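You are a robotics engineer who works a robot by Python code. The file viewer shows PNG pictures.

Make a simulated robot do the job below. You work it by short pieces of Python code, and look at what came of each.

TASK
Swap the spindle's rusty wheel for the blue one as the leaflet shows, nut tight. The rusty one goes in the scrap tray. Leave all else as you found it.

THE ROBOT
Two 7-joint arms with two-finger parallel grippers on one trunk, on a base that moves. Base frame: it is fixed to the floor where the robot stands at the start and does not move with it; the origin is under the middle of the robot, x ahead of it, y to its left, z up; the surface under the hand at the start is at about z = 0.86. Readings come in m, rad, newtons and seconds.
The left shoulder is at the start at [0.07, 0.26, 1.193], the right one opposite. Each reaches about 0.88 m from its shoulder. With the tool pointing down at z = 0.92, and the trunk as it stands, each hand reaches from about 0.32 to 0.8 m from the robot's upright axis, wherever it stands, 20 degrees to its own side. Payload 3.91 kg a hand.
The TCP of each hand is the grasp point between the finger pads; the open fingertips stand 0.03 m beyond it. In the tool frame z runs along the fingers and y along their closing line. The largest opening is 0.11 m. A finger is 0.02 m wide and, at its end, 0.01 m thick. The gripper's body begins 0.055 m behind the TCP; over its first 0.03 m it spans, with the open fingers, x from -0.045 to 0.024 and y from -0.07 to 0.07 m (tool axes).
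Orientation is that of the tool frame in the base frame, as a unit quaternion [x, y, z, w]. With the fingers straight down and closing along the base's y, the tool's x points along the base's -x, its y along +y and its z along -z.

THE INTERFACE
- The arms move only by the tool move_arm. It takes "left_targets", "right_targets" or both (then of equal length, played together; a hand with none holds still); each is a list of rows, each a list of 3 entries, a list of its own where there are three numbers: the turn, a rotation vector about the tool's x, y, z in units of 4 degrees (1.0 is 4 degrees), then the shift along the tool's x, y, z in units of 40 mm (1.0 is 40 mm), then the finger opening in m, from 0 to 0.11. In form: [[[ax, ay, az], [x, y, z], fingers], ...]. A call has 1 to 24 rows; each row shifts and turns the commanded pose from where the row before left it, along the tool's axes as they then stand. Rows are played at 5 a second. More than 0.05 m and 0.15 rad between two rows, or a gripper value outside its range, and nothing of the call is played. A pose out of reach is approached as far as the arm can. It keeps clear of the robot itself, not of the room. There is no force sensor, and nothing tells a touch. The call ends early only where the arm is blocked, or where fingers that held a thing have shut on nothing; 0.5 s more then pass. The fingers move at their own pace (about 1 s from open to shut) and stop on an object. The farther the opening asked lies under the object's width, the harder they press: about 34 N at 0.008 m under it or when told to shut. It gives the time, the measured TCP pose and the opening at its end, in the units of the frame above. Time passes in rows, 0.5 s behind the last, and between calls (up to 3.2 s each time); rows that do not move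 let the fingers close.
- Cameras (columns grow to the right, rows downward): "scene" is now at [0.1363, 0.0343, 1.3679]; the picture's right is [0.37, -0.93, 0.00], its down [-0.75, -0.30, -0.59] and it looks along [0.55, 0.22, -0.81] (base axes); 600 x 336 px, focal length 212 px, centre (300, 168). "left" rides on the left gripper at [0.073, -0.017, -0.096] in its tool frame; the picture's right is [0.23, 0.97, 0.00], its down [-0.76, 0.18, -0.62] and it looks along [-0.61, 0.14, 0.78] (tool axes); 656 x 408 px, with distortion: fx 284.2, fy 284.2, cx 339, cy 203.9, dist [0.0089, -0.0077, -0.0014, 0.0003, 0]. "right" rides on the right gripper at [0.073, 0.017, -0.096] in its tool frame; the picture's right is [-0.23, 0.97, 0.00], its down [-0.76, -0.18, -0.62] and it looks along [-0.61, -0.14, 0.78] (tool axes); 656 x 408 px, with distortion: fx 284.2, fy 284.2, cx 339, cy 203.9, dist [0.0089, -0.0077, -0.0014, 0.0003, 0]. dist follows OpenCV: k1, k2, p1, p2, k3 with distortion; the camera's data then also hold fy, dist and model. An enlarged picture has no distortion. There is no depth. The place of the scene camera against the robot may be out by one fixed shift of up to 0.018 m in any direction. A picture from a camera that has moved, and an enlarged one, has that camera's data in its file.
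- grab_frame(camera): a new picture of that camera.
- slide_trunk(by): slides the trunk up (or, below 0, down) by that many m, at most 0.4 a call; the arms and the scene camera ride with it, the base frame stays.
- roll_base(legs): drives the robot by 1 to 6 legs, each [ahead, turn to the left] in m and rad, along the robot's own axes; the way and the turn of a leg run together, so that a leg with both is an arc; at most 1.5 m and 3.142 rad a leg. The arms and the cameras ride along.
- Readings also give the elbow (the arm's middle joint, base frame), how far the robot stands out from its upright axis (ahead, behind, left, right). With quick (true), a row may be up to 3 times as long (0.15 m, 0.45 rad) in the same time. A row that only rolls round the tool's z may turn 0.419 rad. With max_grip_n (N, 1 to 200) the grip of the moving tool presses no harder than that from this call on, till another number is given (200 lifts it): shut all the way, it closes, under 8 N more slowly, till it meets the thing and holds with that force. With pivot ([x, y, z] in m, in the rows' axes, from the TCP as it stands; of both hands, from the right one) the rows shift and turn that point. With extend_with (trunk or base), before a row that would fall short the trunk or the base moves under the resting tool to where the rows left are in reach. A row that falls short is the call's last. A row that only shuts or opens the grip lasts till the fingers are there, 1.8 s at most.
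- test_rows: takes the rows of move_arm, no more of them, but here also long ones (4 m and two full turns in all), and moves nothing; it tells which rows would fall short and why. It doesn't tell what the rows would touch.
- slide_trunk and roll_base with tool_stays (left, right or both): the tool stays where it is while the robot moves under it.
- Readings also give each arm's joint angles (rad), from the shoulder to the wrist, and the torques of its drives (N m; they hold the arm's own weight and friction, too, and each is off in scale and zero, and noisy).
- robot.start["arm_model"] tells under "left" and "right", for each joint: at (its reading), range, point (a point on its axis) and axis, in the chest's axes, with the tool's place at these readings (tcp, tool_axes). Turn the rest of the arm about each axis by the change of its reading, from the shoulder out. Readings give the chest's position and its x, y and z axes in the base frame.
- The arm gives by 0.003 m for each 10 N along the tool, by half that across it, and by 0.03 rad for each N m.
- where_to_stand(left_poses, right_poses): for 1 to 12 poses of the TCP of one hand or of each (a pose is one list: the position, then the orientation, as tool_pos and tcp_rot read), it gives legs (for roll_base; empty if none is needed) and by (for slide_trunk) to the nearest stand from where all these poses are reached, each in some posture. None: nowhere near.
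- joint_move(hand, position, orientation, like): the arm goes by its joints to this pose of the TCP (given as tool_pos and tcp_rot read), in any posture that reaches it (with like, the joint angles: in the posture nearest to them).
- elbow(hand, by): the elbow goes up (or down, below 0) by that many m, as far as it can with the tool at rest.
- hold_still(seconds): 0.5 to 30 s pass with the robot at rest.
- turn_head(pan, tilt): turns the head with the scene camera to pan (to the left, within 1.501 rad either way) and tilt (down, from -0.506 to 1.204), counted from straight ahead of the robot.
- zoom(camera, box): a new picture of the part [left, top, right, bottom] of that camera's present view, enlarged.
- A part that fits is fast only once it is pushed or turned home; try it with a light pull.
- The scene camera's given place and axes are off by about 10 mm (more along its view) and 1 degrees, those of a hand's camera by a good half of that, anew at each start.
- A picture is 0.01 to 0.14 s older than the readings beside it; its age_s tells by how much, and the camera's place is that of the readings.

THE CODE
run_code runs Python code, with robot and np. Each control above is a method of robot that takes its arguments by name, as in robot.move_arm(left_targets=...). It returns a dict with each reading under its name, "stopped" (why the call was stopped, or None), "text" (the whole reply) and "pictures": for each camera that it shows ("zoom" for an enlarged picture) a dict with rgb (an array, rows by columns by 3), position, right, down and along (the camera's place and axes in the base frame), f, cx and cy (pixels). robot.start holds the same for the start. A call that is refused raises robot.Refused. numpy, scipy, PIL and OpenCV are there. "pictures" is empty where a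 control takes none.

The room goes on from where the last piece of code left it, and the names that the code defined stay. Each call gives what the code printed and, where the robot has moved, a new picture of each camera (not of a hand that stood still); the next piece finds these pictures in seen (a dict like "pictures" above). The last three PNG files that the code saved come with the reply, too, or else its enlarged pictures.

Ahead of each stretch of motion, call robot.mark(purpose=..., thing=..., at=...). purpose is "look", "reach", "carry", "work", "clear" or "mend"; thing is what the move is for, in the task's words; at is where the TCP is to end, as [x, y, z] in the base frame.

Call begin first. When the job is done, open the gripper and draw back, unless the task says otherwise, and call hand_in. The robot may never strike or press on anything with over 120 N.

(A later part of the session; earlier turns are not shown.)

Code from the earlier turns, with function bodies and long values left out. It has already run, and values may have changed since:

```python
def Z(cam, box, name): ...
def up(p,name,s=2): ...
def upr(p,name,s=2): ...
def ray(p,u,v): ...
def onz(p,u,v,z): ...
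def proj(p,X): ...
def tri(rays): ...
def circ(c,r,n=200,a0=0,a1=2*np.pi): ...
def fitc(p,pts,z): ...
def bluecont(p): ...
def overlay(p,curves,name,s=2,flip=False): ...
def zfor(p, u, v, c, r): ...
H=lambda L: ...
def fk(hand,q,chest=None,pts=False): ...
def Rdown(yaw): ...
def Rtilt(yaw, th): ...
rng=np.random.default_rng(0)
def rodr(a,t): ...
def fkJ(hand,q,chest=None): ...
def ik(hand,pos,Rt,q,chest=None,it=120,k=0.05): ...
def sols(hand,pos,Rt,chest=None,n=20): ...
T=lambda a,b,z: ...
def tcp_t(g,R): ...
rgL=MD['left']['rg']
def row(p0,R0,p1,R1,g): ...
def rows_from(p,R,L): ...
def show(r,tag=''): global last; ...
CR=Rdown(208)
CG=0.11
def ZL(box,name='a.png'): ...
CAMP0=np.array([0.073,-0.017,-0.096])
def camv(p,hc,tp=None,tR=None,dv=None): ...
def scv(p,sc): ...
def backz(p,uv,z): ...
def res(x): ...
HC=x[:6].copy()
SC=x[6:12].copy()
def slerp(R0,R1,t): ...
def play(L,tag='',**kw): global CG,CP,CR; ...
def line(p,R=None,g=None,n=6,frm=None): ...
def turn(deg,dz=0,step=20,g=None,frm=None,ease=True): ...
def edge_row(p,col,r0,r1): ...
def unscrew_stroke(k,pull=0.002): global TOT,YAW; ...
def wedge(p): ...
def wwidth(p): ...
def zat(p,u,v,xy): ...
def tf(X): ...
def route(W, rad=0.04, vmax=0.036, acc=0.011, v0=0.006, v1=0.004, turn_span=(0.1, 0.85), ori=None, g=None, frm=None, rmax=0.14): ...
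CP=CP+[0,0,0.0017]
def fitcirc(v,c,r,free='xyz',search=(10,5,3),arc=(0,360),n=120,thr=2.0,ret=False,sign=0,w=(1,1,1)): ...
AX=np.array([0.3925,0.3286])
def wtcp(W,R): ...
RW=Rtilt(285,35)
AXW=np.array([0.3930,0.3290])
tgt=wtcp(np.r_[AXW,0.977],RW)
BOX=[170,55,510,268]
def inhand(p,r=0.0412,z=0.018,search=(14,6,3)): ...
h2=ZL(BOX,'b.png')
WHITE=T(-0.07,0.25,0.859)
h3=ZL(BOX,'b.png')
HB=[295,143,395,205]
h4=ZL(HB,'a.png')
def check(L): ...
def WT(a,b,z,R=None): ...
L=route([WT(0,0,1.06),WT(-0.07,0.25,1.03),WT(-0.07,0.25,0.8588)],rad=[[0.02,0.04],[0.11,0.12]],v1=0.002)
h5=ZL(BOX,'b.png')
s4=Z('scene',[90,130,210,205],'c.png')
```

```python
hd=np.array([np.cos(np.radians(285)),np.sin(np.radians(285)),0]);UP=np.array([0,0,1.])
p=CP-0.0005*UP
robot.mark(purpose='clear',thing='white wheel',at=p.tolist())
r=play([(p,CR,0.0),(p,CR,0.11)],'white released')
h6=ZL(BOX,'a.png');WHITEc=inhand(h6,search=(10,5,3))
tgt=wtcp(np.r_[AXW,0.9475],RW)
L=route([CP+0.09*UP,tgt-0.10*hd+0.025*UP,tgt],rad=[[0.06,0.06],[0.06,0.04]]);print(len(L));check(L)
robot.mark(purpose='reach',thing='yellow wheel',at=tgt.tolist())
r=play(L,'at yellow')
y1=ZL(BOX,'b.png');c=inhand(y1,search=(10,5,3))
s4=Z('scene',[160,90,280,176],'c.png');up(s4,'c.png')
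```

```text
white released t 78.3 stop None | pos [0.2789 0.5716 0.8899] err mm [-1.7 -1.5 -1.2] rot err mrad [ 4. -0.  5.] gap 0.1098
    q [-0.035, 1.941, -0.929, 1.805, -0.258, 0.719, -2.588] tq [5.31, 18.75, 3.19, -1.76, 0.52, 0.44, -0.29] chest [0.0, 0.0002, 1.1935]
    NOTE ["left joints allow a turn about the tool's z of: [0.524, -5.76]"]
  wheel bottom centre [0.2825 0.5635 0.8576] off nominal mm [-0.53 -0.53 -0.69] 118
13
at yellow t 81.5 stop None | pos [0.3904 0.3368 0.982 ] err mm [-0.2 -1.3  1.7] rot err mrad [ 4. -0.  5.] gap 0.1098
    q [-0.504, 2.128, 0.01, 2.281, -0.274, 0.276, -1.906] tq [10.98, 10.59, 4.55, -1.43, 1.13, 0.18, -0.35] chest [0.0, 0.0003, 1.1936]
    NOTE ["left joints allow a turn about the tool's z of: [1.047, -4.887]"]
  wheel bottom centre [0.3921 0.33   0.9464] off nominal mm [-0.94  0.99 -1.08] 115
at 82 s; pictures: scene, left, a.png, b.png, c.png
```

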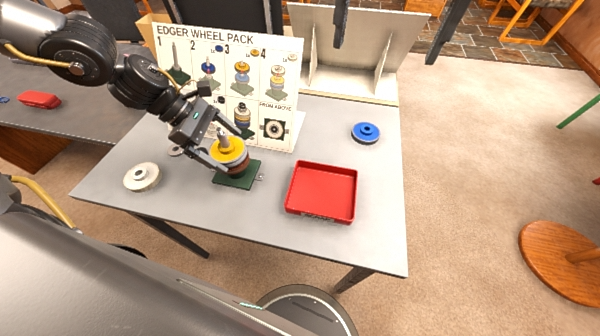

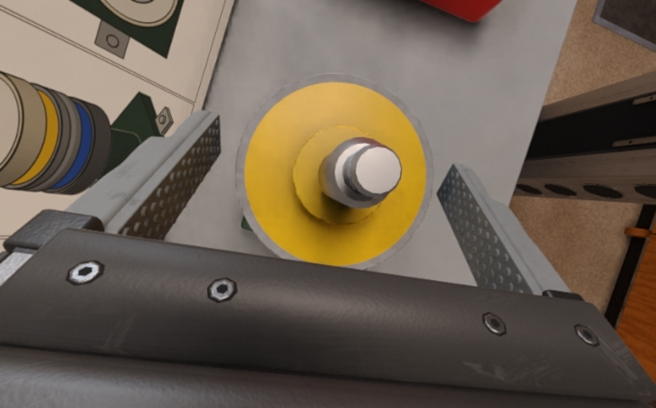

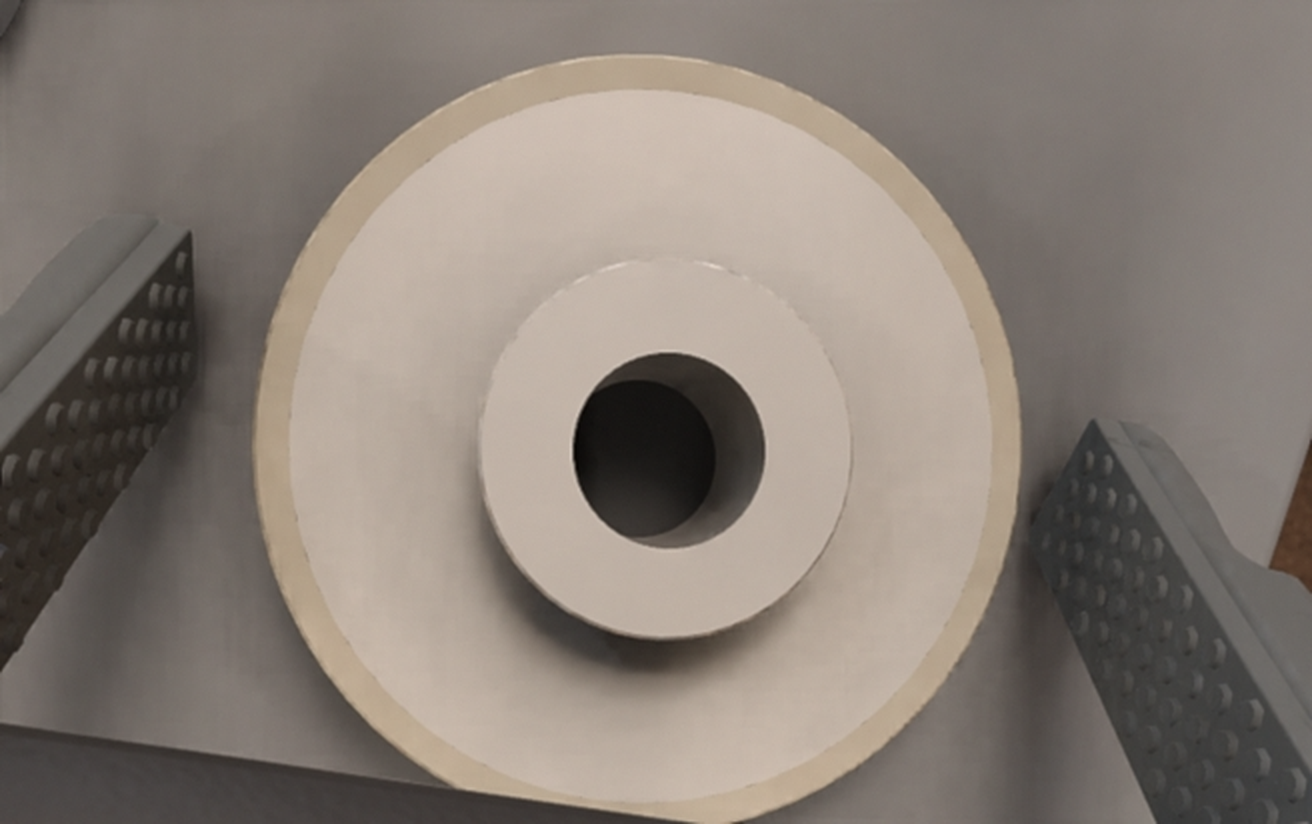

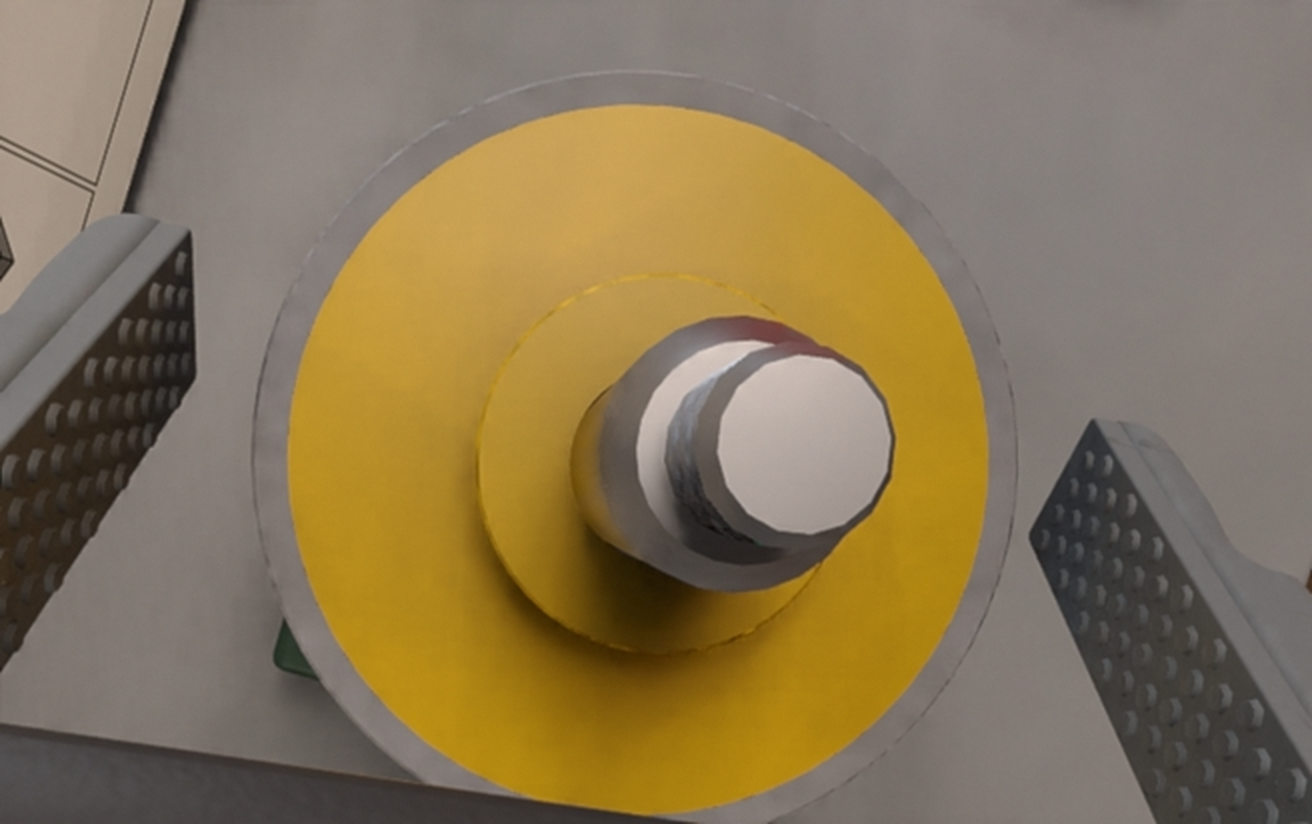

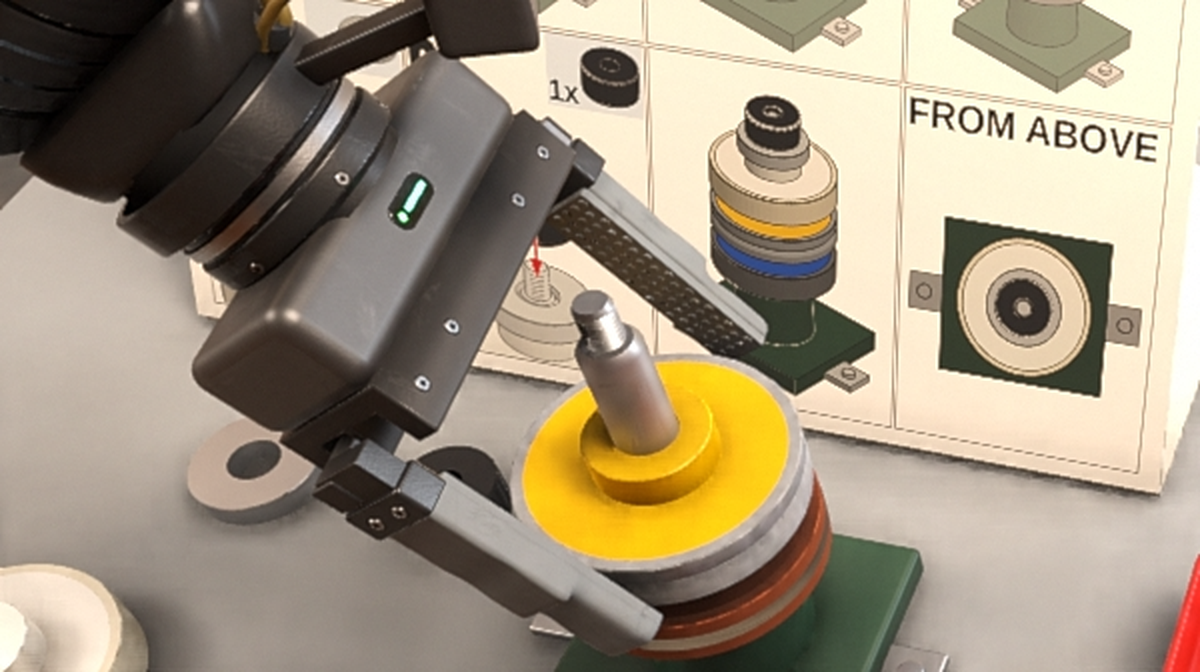

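```python
p=CP+[-0.0005,0.0006,-0.0008]
r=play([(p,CR,CG),(p,CR,0.0)],'grip yellow')
y2=ZL(BOX,'a.png');c=inhand(y2,search=(10,5,3))
assert 0.085<r['left_finger_gap']<0.092
off=CP-c
robot.mark(purpose='carry',thing='yellow wheel',at=(T(-0.07,0.14,0.8575)+off).tolist())
top=np.r_[CP[:2],1.035+off[2]]
L=route([top],vmax=0.014,acc=0.004,v0=0.002,v1=0.014)
L+=route([top+0.025*UP,T(-0.07,0.14,1.045)+off,T(-0.07,0.14,0.8578)+off],frm=top,rad=[[0.025,0.04],[0.05,0.09]],v0=0.014,v1=0.002);print(len(L));check(L)
r=play(L,'yellow down')
y3=ZL(BOX,'b.png');c=inhand(y3,search=(10,5,3))
s4=Z('scene',[110,110,270,210],'c.png');up(s4,'c.png')
```

```text
grip yellow t 83.0 stop None | pos [0.3908 0.3376 0.9801] err mm [ 0.7 -1.1  0.6] rot err mrad [1. 1. 1.] gap 0.0888
    q [-0.501, 2.124, 0.005, 2.281, -0.276, 0.276, -1.913] tq [9.93, 11.25, 4.78, -1.61, 1.05, 0.02, -0.25] chest [-0.0002, 0.0001, 1.1936]
    NOTE ["left joints allow a turn about the tool's z of: [1.047, -4.887]"]
  wheel bottom centre [0.3924 0.3291 0.9463] off nominal mm [-0.14 -0.49 -0.37] 121
21
yellow down t 87.5 stop None | pos [0.2999 0.4648 0.8894] err mm [ 1.4 -0.2 -1.6] rot err mrad [1. 1. 1.] gap 0.0888
    q [0.152, 1.845, -0.852, 2.11, -0.464, 0.4, -2.45] tq [5.34, 16.38, 4.96, 0.94, 0.95, 0.46, -0.3] chest [-0.0002, 0.0005, 1.1934]
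    NOTE ["left joints allow a turn about the tool's z of: [0.524, -5.411]"]
  wheel bottom centre [0.3008 0.4555 0.8578] off nominal mm [-0.16 -0.46 -0.37] 121
at 88 s; pictures: scene, left, a.png, b.png, c.png
```

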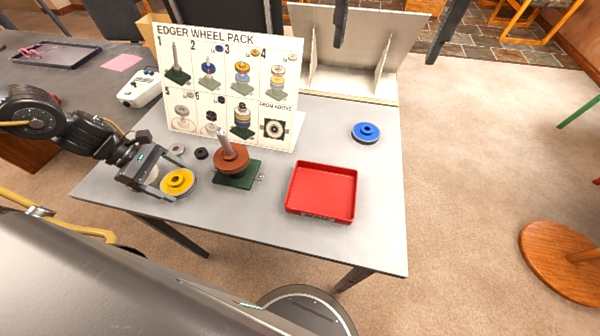

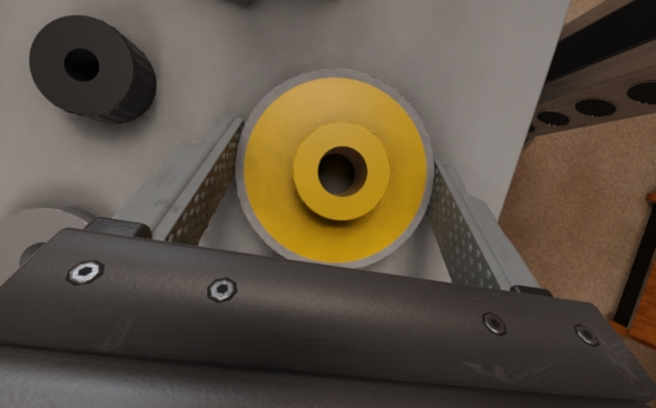

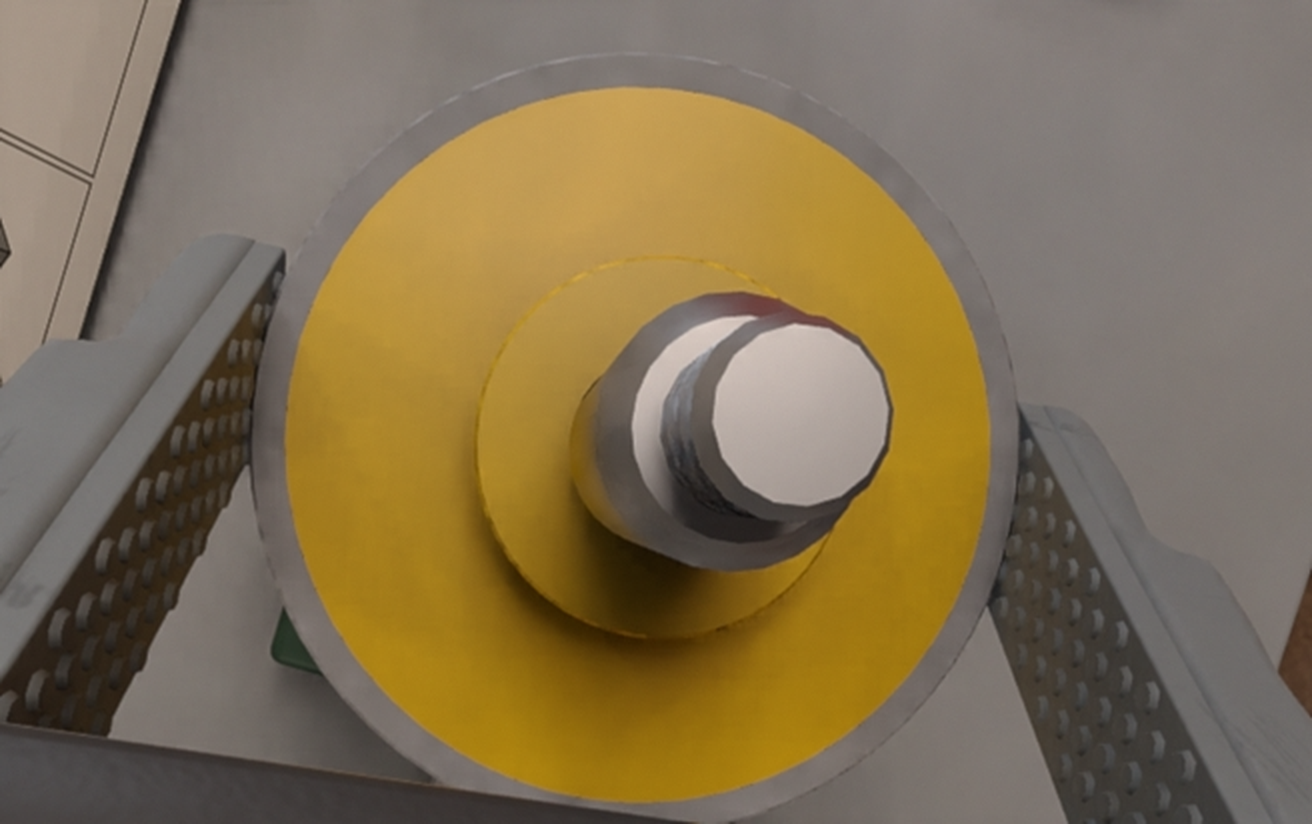

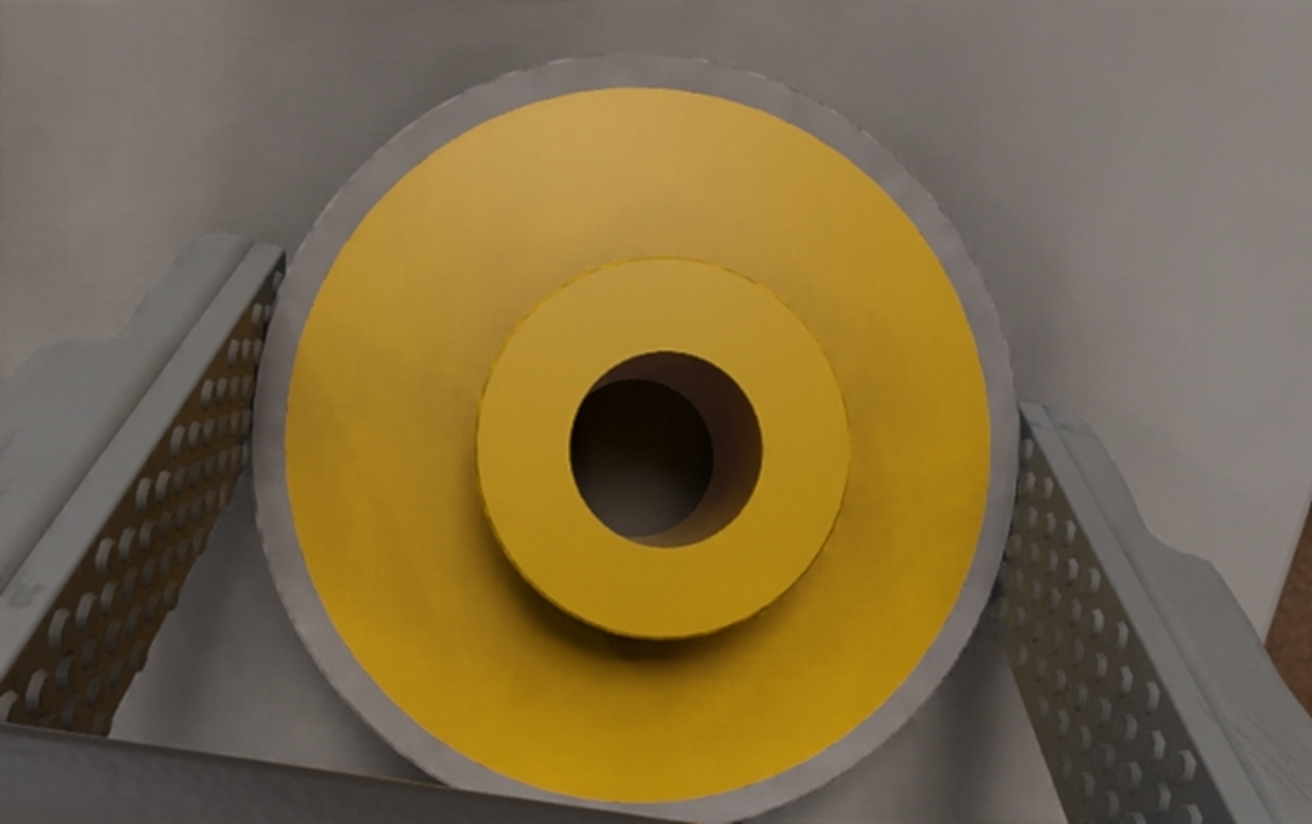

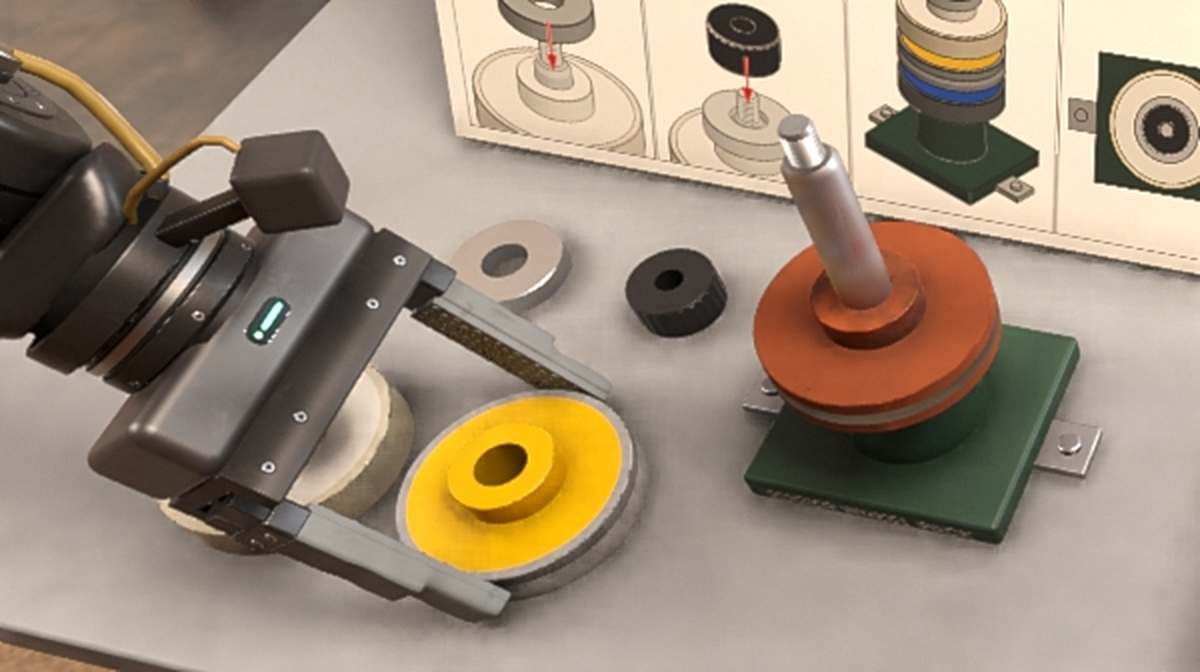

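```python
s5=Z('scene',[115,115,195,165],'c.png')
cp=CP+CR@(CAMP0+HC[:3])
overlay(scv(s5,SC),[circ(cp,0.002,20),np.array([cp-k*0.005*UP for k in range(7)]),circ(np.r_[c[:2],c[2]+0.114],0.006,30)],'c.png')
print(cp-c)
```

```text
[0.0127 0.0115 0.1452]
at 88 s; pictures: c.png
```

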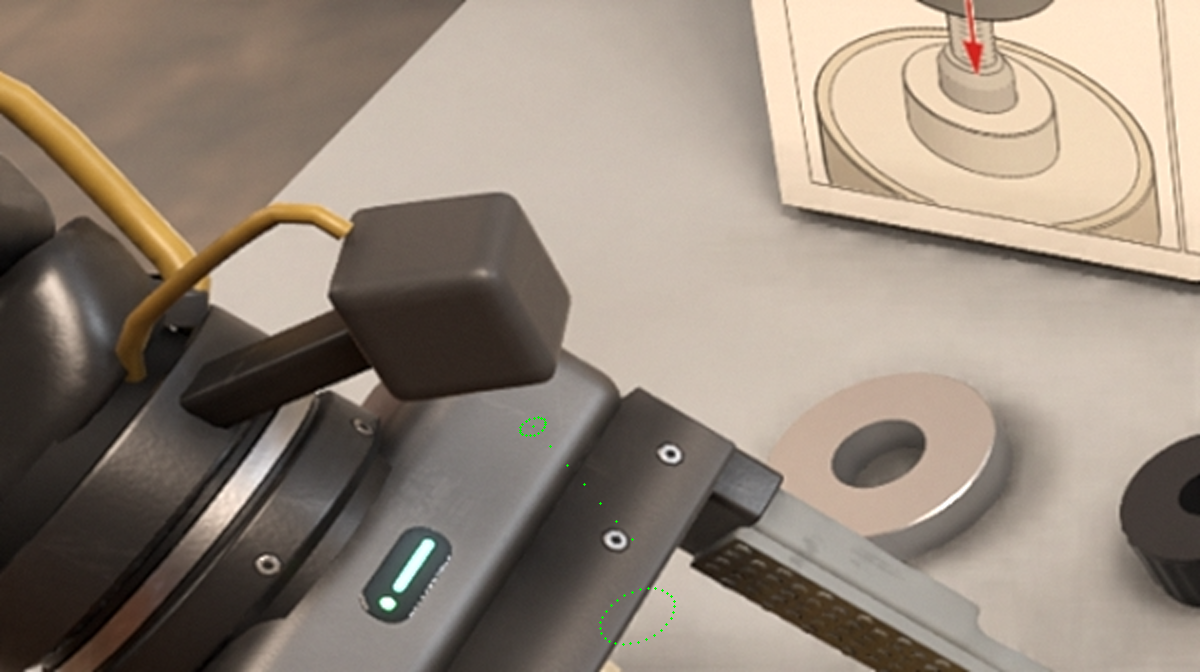

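```python
robot.mark(purpose='clear',thing='yellow wheel',at=CP.tolist())
r=play([(CP,CR,0.11)],'yellow released')
y4=ZL(BOX,'a.png');YELLc=inhand(y4,search=(10,5,3))
AXW=np.array([0.3926,0.3291])
tgt=wtcp(np.r_[AXW,0.9168],RW)
L=route([CP+0.068*UP,tgt-0.095*hd+0.008*UP,tgt],rad=[[0.035,0.03],[0.03,0.03]]);print(len(L));check(L)
robot.mark(purpose='reach',thing='rusty wheel',at=tgt.tolist())
r=play(L,'at rusty')
u1=ZL(BOX,'b.png');c=inhand(u1,r=0.045,search=(10,5,3))
s4=Z('scene',[160,100,280,186],'c.png');up(s4,'c.png')
```

```text
yellow released t 88.3 stop None | pos [0.2999 0.465  0.8894] err mm [ 1.4 -0.  -1.6] rot err mrad [1. 1. 1.] gap 0.1099
    q [0.152, 1.845, -0.853, 2.108, -0.463, 0.401, -2.452] tq [5.55, 16.74, 4.25, 0.88, 0.73, 0.3, -0.33] chest [-0.0001, 0.0002, 1.1933]
    NOTE ["left joints allow a turn about the tool's z of: [0.524, -5.411]"]
  wheel bottom centre [0.3006 0.4552 0.8574] off nominal mm [-0.29 -0.73 -0.73] 121
10
at rusty t 90.8 stop None | pos [0.3904 0.3385 0.949 ] err mm [ 0.2  0.3 -0.6] rot err mrad [-1.  1.  4.] gap 0.1099
    q [-0.668, 1.953, 0.255, 2.26, -0.483, 0.218, -1.97] tq [10.07, 10.67, 5.52, -0.35, 1.17, 0.25, -0.37] chest [-0.0005, 0.0005, 1.1935]
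    NOTE ["left joints allow a turn about the tool's z of: [1.047, -4.887]"]
  wheel bottom centre [0.3928 0.3287 0.917 ] off nominal mm [ 0.2  -0.43  0.19] 82
at 91 s; pictures: scene, left, a.png, b.png, c.png
```

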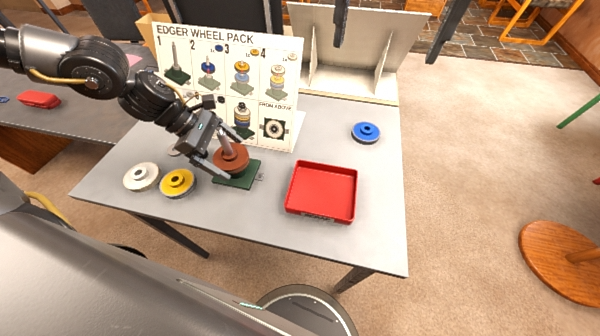

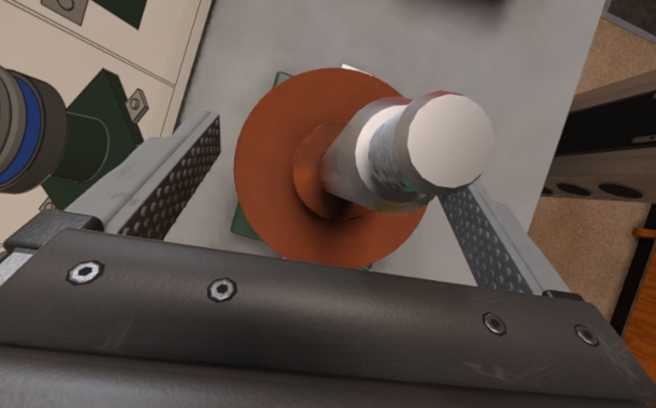

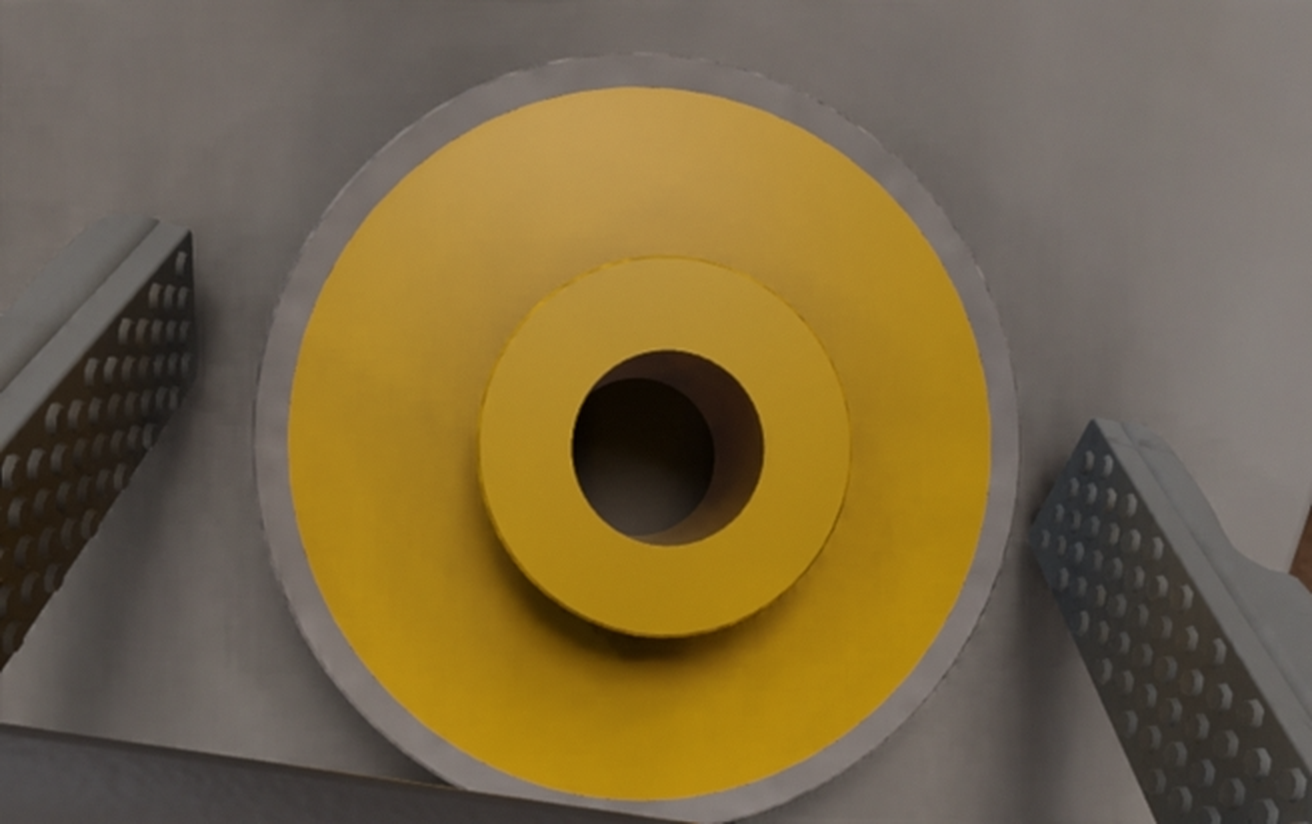

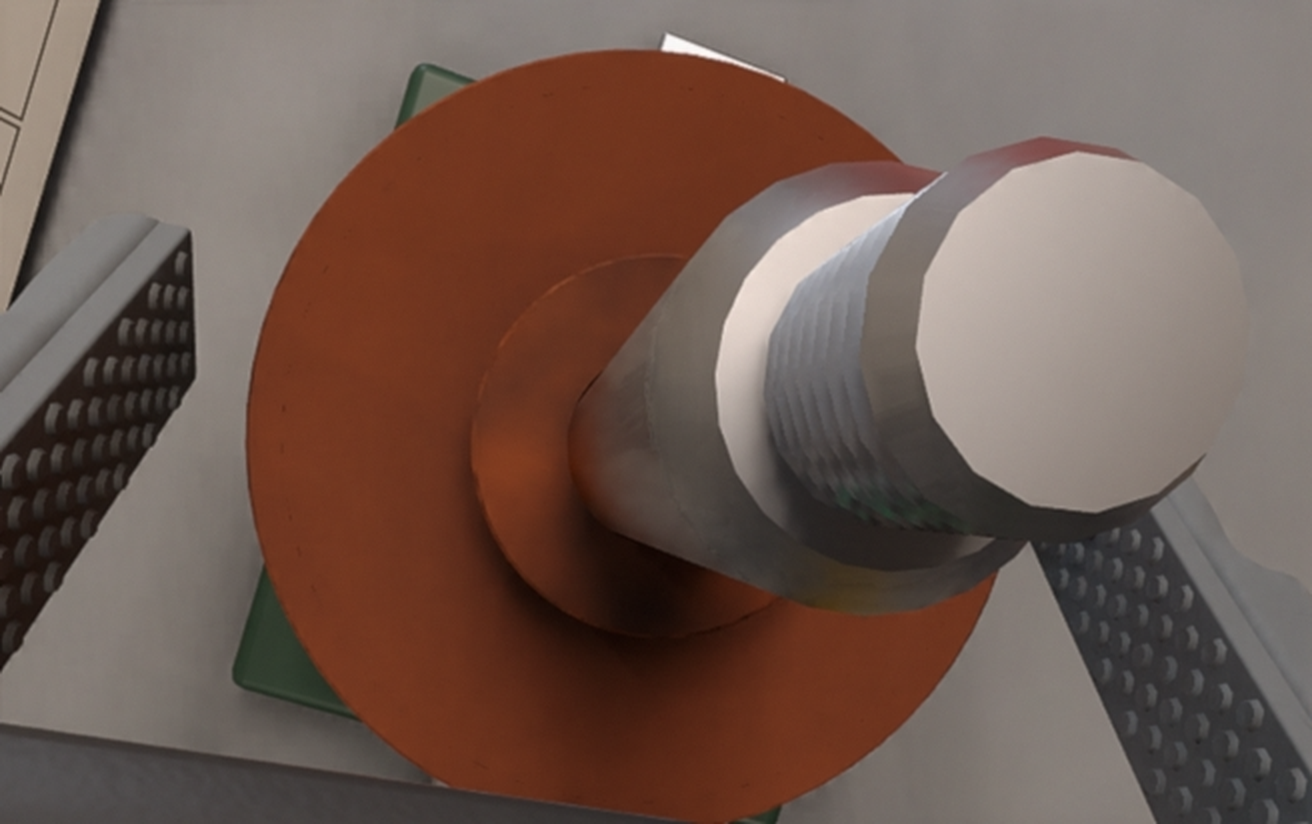

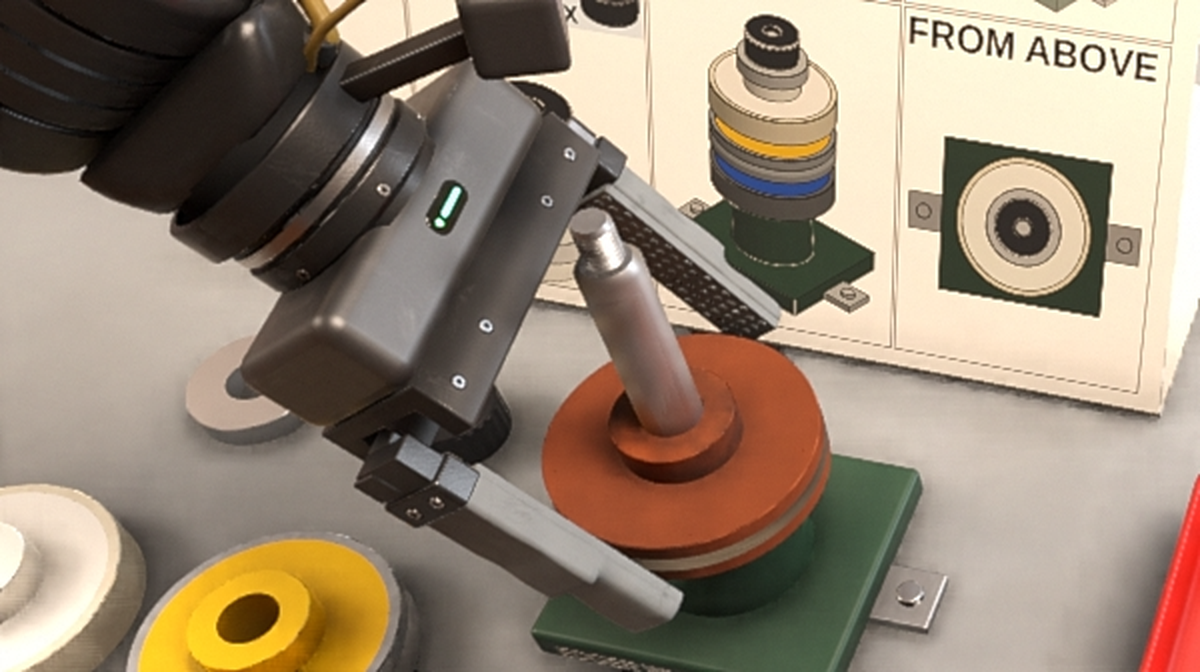

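```python
SPN=np.array([np.r_[AX,z] for z in np.linspace(0.9,1.031,8)])
LEAF=np.array([T(0.104+0.149*t,e,0.86+0.277*t) for t in np.linspace(0,1,20) for e in np.linspace(-0.14,0.29,30)])
RH=np.array([[0.456+a,0.042+b,z] for a in (-0.02,0.03) for b in (-0.07,0,0.07) for z in (1.22,1.3,1.38)]+[[0.38,0.06,1.35]])
def clear(q,ch):
    p,R,J,P=fkJ('left',q,ch)
    pts=np.concatenate([np.linspace(P[i],P[j],8) for i,j in ((2,3),(3,4),(4,5),(5,6))])
    return [round(float(np.linalg.norm(pts[:,None]-O[None],axis=2).min()),3) for O in (SPN,LEAF,RH)],P
def family(pos,R,ch,n=60):
    out=[]
    for i in range(n):
        q,e=ik('left',pos,R,rng.uniform(rgL[:,0],rgL[:,1]),ch,it=50,k=0)
        if e<1e-3:
            c_,P=clear(q,ch)
            if not any(np.linalg.norm(P[3]-o[2])<0.035 and np.abs(q-o[0]).max()<1 for o in out): out.append((q,c_,P[3]))
    for q,c_,E in sorted(out,key=lambda o:(o[0][2]>1,o[2][2])): print('   ',q.round(2),'elbow',E.round(2),'clear spindle/leaf/rhand',c_)
for dz in (0,0.15):
    ch=np.array([0,0,1.194+dz]);RH[:,2]+=dz
    for nm,W,y in [('tray',T(-0.02,-0.255,0.862),279),('tray',T(-0.02,-0.25,0.862),369),('blue',[0.667,0.017,0.858],300),('blue',[0.667,0.017,0.858],335)]:
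        R=Rtilt(y,35);print(dz,nm,y);family(wtcp(W,R),R,ch)
    RH[:,2]-=dz
```

```text
0 tray 279
    [ 0.97  0.58 -1.02  2.22 -1.38 -0.31 -1.61] elbow [0.35 0.45 1.02] clear spindle/leaf/rhand [0.042, 0.18, 0.168]
    [ 1.17  0.65 -1.32  2.22 -1.13 -0.29 -1.6 ] elbow [0.37 0.46 1.07] clear spindle/leaf/rhand [0.065, 0.18, 0.168]
    [ 1.33  0.66 -1.57  2.23 -0.94 -0.28 -1.59] elbow [0.38 0.47 1.12] clear spindle/leaf/rhand [0.084, 0.18, 0.167]
    [ 1.52  0.64 -1.85  2.23 -0.72 -0.27 -1.57] elbow [0.39 0.46 1.17] clear spindle/leaf/rhand [0.101, 0.18, 0.167]
    [ 1.93  0.37 -2.57  2.23 -0.06 -0.26 -1.53] elbow [0.42 0.38 1.3 ] clear spindle/leaf/rhand [0.124, 0.18, 0.166]
0 tray 369
    [ 1.83 -0.31 -2.21  2.34 -1.47 -0.52  1.29] elbow [0.42 0.12 1.27] clear spindle/leaf/rhand [0.272, 0.277, 0.04]
    [ 1.94 -0.39 -2.32  2.33 -1.27 -0.52  1.29] elbow [0.4  0.09 1.3 ] clear spindle/leaf/rhand [0.272, 0.277, 0.045]
0 blue 300
    [ 0.85 -0.37  0.52  1.1  -1.38 -1.62 -3.  ] elbow [0.36 0.14 0.98] clear spindle/leaf/rhand [0.183, 0.042, 0.212]
    [ 1.08  0.17 -0.79  1.13 -1.29 -0.51 -2.11] elbow [0.41 0.3  1.04] clear spindle/leaf/rhand [0.035, 0.051, 0.188]
    [ 1.36  0.28 -1.47  1.25 -0.94 -0.11 -1.76] elbow [0.43 0.34 1.12] clear spindle/leaf/rhand [0.096, 0.081, 0.158]
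    [ 1.49  0.28 -1.74  1.29 -0.75  0.   -1.61] elbow [0.44 0.34 1.16] clear spindle/leaf/rhand [0.132, 0.089, 0.148]
    [ 1.72  0.18 -2.27  1.35 -0.33  0.14 -1.28] elbow [0.45 0.31 1.23] clear spindle/leaf/rhand [0.198, 0.094, 0.127]
    [ 1.81  0.09 -2.53  1.36 -0.08  0.17 -1.1 ] elbow [0.44 0.28 1.26] clear spindle/leaf/rhand [0.221, 0.094, 0.111]
0 blue 335
    [ 0.6  -0.28 -0.33  1.49  0.41 -1.52  2.7 ] elbow [0.3  0.15 0.91] clear spindle/leaf/rhand [0.205, 0.161, 0.19]
    [ 0.67 -0.2  -0.16  1.43 -0.87 -1.49 -2.47] elbow [0.32 0.18 0.92] clear spindle/leaf/rhand [0.16, 0.105, 0.19]
    [ 0.8  -0.08 -0.32  1.33 -1.28 -1.33 -1.9 ] elbow [0.36 0.22 0.95] clear spindle/leaf/rhand [0.114, 0.091, 0.189]
    [ 1.17  0.19 -1.13  1.36 -1.19 -0.77 -1.25] elbow [0.42 0.3  1.06] clear spindle/leaf/rhand [0.05, 0.114, 0.142]
    [ 1.29  0.21 -1.35  1.38 -1.1  -0.65 -1.13] elbow [0.43 0.31 1.1 ] clear spindle/leaf/rhand [0.078, 0.122, 0.13]
    [ 1.48  0.2  -1.71  1.42 -0.93 -0.47 -0.93] elbow [0.44 0.31 1.16] clear spindle/leaf/rhand [0.132, 0.138, 0.111]
    [ 1.62  0.16 -1.97  1.44 -0.77 -0.36 -0.77] elbow [0.45 0.29 1.2 ] clear spindle/leaf/rhand [0.175, 0.152, 0.093]
    [ 1.86 -0.04 -2.49  1.49 -0.4  -0.2  -0.43] elbow [0.44 0.23 1.28] clear spindle/leaf/rhand [0.252, 0.161, 0.049]
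0.15 tray 279
    [ 0.06 -0.26 -0.17  1.9   1.   -1.97  0.97] elbow [0.12 0.16 0.98] clear spindle/leaf/rhand [0.139, 0.18, 0.33]
    [ 0.39  0.37 -0.56  1.84 -1.47 -0.61 -2.32] elbow [0.23 0.38 1.02] clear spindle/leaf/rhand [0.058, 0.18, 0.32]
    [ 0.47  0.46 -0.74  1.86 -1.32 -0.55 -2.28] elbow [0.25 0.41 1.04] clear spindle/leaf/rhand [0.06, 0.18, 0.315]
    [ 0.67  0.58 -1.1   1.89 -1.04 -0.45 -2.19] elbow [0.29 0.45 1.09] clear spindle/leaf/rhand [0.07, 0.18, 0.307]
    [ 0.78  0.62 -1.3   1.9  -0.9  -0.41 -2.14] elbow [0.31 0.46 1.12] clear spindle/leaf/rhand [0.077, 0.18, 0.304]
    [ 1.09  0.62 -1.79  1.93 -0.57 -0.34 -2.02] elbow [0.36 0.46 1.19] clear spindle/leaf/rhand [0.1, 0.18, 0.299]
    [ 1.33  0.53 -2.19  1.94 -0.28 -0.31 -1.9 ] elbow [0.4  0.43 1.25] clear spindle/leaf/rhand [0.114, 0.18, 0.291]
    [ 1.48  0.4  -2.48  1.94 -0.03 -0.3  -1.81] elbow [0.42 0.39 1.29] clear spindle/leaf/rhand [0.118, 0.18, 0.267]
0.15 tray 369
    [ 0.19  0.1  -0.69  1.97 -1.3  -1.83 -1.03] elbow [0.17 0.28 0.98] clear spindle/leaf/rhand [0.189, 0.272, 0.332]
    [ 0.29  0.23 -0.91  2.   -0.93 -1.78 -1.16] elbow [0.19 0.32 0.99] clear spindle/leaf/rhand [0.169, 0.277, 0.337]
    [-0.13 -0.38 -0.61  1.95  1.47 -0.83  2.16] elbow [0.05 0.1  1.  ] clear spindle/leaf/rhand [0.272, 0.277, 0.348]
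    [ 0.91  0.26 -2.1   1.99  0.98 -1.79 -1.91] elbow [0.35 0.33 1.1 ] clear spindle/leaf/rhand [0.082, 0.239, 0.323]
    [ 1.06  0.11 -2.41  1.95  1.47 -1.86 -2.06] elbow [0.39 0.28 1.14] clear spindle/leaf/rhand [0.116, 0.234, 0.274]
    [ 1.42 -0.3  -2.45  1.96 -1.41 -0.81  1.09] elbow [0.42 0.13 1.27] clear spindle/leaf/rhand [0.272, 0.277, 0.106]
    [ 1.49 -0.39 -2.57  1.97 -1.27 -0.76  1.14] elbow [0.41 0.1  1.29] clear spindle/leaf/rhand [0.272, 0.277, 0.086]
0.15 blue 300
    [ 0.67 -0.17  0.05  0.89 -0.8  -1.08  2.93] elbow [0.33 0.2  1.07] clear spindle/leaf/rhand [0.139, 0.065, 0.308]
    [ 0.75 -0.04 -0.26  0.82 -0.94 -0.84 -3.  ] elbow [0.35 0.24 1.09] clear spindle/leaf/rhand [0.113, 0.052, 0.301]
    [ 0.97  0.14 -1.05  0.85 -0.88 -0.3  -2.39] elbow [0.39 0.28 1.14] clear spindle/leaf/rhand [0.12, 0.067, 0.276]
    [ 1.13  0.18 -1.54  0.92 -0.7  -0.06 -2.04] elbow [0.41 0.3  1.18] clear spindle/leaf/rhand [0.158, 0.085, 0.252]
    [ 1.43  0.05 -2.46  1.03 -0.09  0.16 -1.31] elbow [0.44 0.26 1.27] clear spindle/leaf/rhand [0.229, 0.095, 0.179]
    [ 1.45 -0.38  2.57  0.9   0.77 -0.13 -0.27] elbow [0.42 0.13 1.27] clear spindle/leaf/rhand [0.269, 0.092, 0.1]
0.15 blue 335
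    [ 0.48 -0.23 -0.26  1.2   0.01 -1.11  3.  ] elbow [0.27 0.17 1.03] clear spindle/leaf/rhand [0.195, 0.161, 0.332]
    [ 0.51 -0.14 -0.36  1.19 -0.17 -1.1  -3.  ] elbow [0.28 0.2  1.03] clear spindle/leaf/rhand [0.167, 0.151, 0.332]
    [ 0.47 -0.38 -0.07  1.18  0.3  -1.08  2.54] elbow [0.26 0.12 1.05] clear spindle/leaf/rhand [0.24, 0.161, 0.326]
    [ 0.75  0.09 -0.84  1.14 -0.6  -0.91 -2.13] elbow [0.34 0.27 1.08] clear spindle/leaf/rhand [0.09, 0.119, 0.305]
    [ 0.93  0.16 -1.22  1.12 -0.67 -0.73 -1.72] elbow [0.38 0.29 1.13] clear spindle/leaf/rhand [0.104, 0.125, 0.278]
    [ 1.17  0.15 -1.71  1.14 -0.61 -0.52 -1.29] elbow [0.42 0.29 1.19] clear spindle/leaf/rhand [0.169, 0.141, 0.236]
    [ 1.38  0.05 -2.2   1.16 -0.45 -0.35 -0.88] elbow [0.44 0.25 1.26] clear spindle/leaf/rhand [0.233, 0.159, 0.181]
at 91 s; pictures: none, as the robot has not moved
```

```python
def boxpts(x,y,z,n=4): return np.array([[a,b,c_] for a in np.linspace(*x,n) for b in np.linspace(*y,n+3) for c_ in np.linspace(*z,n)])
cyl=lambda r_,zs:np.array([[r_*np.cos(t),r_*np.sin(t),z] for z in zs for t in np.linspace(0,6.28,16)])
HANDP=np.concatenate([boxpts((-.026,.026),(-.075,.075),(-.105,-.055)),boxpts((-.047,-.026),(-.025,.025),(-.11,-.055)),boxpts((-.01,.01),(.055,.07),(-.055,.03)),boxpts((-.01,.01),(-.07,-.055),(-.055,.03)),boxpts((.055,.11),(-.045,.005),(-.135,-.085)),cyl(.05,(-.12,-.15)),cyl(.06,(-.18,-.21,-.24))])
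def hclear(L,wheel=True):
    out=[]
    for p,R,g in L:
        P=p+HANDP@R.T
        d=[np.linalg.norm(P[:,None]-O[None],axis=2).min() for O in (SPN,LEAF,RH)]
        W0=p-[0,0,0.0028]+R@np.array([-0.0095,0,0.03]);Pw=np.concatenate([circ(W0,k,24) for k in (0.045,0.03)])
        out.append(np.r_[tf(W0),W0[2],d,[np.linalg.norm(Pw[:,None]-O[None],axis=2).min() for O in (SPN,LEAF)]])
    print('ex ey z | hand: spindle leaf rhand | wheel: spindle leaf');print(np.array(out).round(3))
RT=Rtilt(279.3,35)
top=wtcp(np.r_[AXW,1.035],RW)
L=route([top+0.022*UP,WT(-0.005,-0.07,1.055),WT(-0.021,-0.255,0.965,RT),WT(-0.021,-0.255,0.92,RT)],frm=top,rad=[[0.022,0.03],[0.035,0.05],[0.05,0.035]],v0=0.014,ori=lambda t:slerp(RW,RT,t))
hclear(L)
t1=Z('scene',[275,152,375,230],'c.png')
v=scv(t1,SC)
overlay(v,[np.array([T(a,b,z) for a in np.linspace(-0.095,0.053,30) for b in (-0.164,-0.33)]+[T(a,b,z) for b in np.linspace(-0.33,-0.164,30) for a in (-0.095,0.053)]) for z in (0.888,0.858)],'c.png')
# tray corner as seen by the hand camera earlier
print(tf(onz(camv(h3,HC),990/2,38/2,0.888)))
```

```text
ex ey z | hand: spindle leaf rhand | wheel: spindle leaf
[[-0.    -0.007  1.051  0.059  0.123  0.182  0.031  0.144]
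 [-0.003 -0.036  1.056  0.066  0.127  0.153  0.026  0.147]
 [-0.005 -0.071  1.05   0.071  0.126  0.119  0.032  0.147]
 [-0.008 -0.104  1.038  0.063  0.123  0.087  0.06   0.144]
 [-0.011 -0.136  1.023  0.07   0.118  0.063  0.091  0.139]
 [-0.014 -0.167  1.008  0.088  0.116  0.046  0.123  0.136]
 [-0.016 -0.199  0.992  0.103  0.123  0.029  0.155  0.138]
 [-0.019 -0.227  0.977  0.114  0.13   0.038  0.183  0.145]
 [-0.02  -0.246  0.959  0.113  0.128  0.062  0.202  0.148]
 [-0.021 -0.254  0.94   0.109  0.123  0.068  0.21   0.145]
 [-0.021 -0.255  0.927  0.103  0.118  0.075  0.211  0.141]
 [-0.021 -0.255  0.92   0.098  0.115  0.079  0.211  0.138]]
[-0.077 -0.148]
at 91 s; pictures: c.png
```

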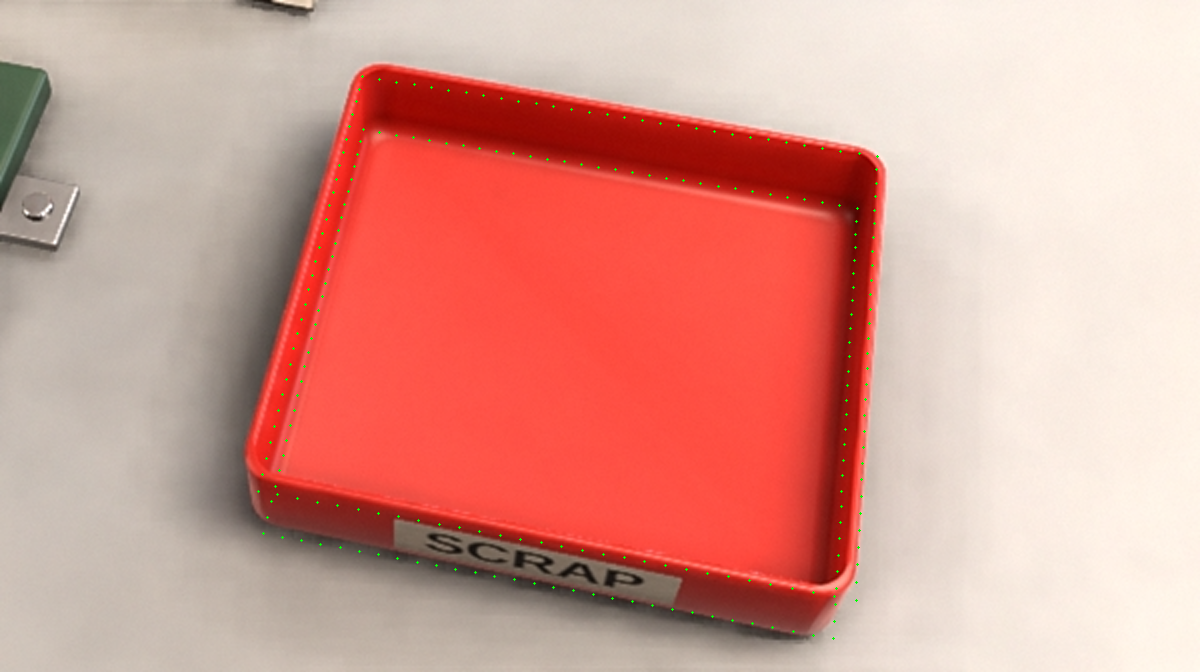

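```python
r=play([(CP,CR,0.0)],'grip rusty')
u2=ZL(BOX,'a.png');c=inhand(u2,r=0.045,search=(10,5,3));RUSTc=c.copy()
assert 0.085<r['left_finger_gap']<0.092
robot.mark(purpose='carry',thing='rusty wheel',at=WT(-0.018,-0.25,0.861,RT).tolist())
top=np.r_[CP[:2],CP[2]+1.035-c[2]]
L=route([top],vmax=0.014,acc=0.004,v0=0.002,v1=0.014)
L2=route([top+0.022*UP,WT(-0.005,-0.065,1.052),WT(-0.018,-0.25,0.94,RT)],frm=top,rad=[[0.022,0.03],[0.03,0.05]],v0=0.014,ori=lambda t:slerp(RW,RT,t))
hclear(L2);L+=L2;print(len(L));check(L)
r=play(L,'rusty over tray');print('elbow',r['left_elbow'],clear(np.array(r['left_joint angles']),None)[0])
u3=ZL([130,10,550,272],'b.png');c=inhand(u3,r=0.045,search=(8,5,3))
```

```text
grip rusty t 92.5 stop None | pos [0.3907 0.3383 0.9486] err mm [ 0.5  0.1 -1. ] rot err mrad [-1.  1.  6.] gap 0.0886
    q [-0.672, 1.953, 0.257, 2.258, -0.48, 0.22, -1.972] tq [10.1, 10.0, 5.06, -0.53, 1.06, 0.14, -0.35] chest [-0.0005, 0.0002, 1.1935]
    NOTE ["left joints allow a turn about the tool's z of: [1.047, -4.887]"]
  wheel bottom centre [0.3925 0.3288 0.9175] off nominal mm [-0.11 -0.31  0.71] 70
ex ey z | hand: spindle leaf rhand | wheel: spindle leaf
[[-0.    -0.008  1.051  0.059  0.122  0.181  0.03   0.143]
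 [-0.003 -0.037  1.054  0.066  0.126  0.152  0.024  0.147]
 [-0.006 -0.071  1.045  0.065  0.124  0.119  0.03   0.145]
 [-0.008 -0.103  1.029  0.054  0.118  0.09   0.058  0.139]
 [-0.01  -0.134  1.011  0.062  0.111  0.071  0.089  0.132]
 [-0.012 -0.164  0.992  0.076  0.107  0.057  0.119  0.127]
 [-0.014 -0.192  0.975  0.088  0.111  0.046  0.148  0.127]
 [-0.016 -0.215  0.961  0.094  0.118  0.052  0.171  0.13 ]
 [-0.017 -0.232  0.951  0.098  0.117  0.064  0.188  0.135]
 [-0.018 -0.244  0.944  0.102  0.118  0.073  0.2    0.138]
 [-0.018 -0.25   0.94   0.105  0.119  0.071  0.206  0.141]]
21
Traceback (most recent call last):
  File "code44", line 8, in <module>
    hclear(L2);L+=L2;print(len(L));check(L)
                                   ~~~~~^^^
  File "code37", line 2, in check
    t=robot.test_rows(left_targets=rows_from(CP,CR,L))['text'];assert 'every row is in reach' in t,t
                                                                      ^^^^^^^^^^^^^^^^^^^^^^^^^^^^
AssertionError: left hand would fall short: row 21 (row 21: joint 1, 2 at its end (1 is at the shoulder); short by 0.004 m and 0.0 rad; another posture of the arm reaches the last pose; with extend_with the robot looks for a place from which the rows are in reach)
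at 92 s; pictures: scene, left, a.png
```

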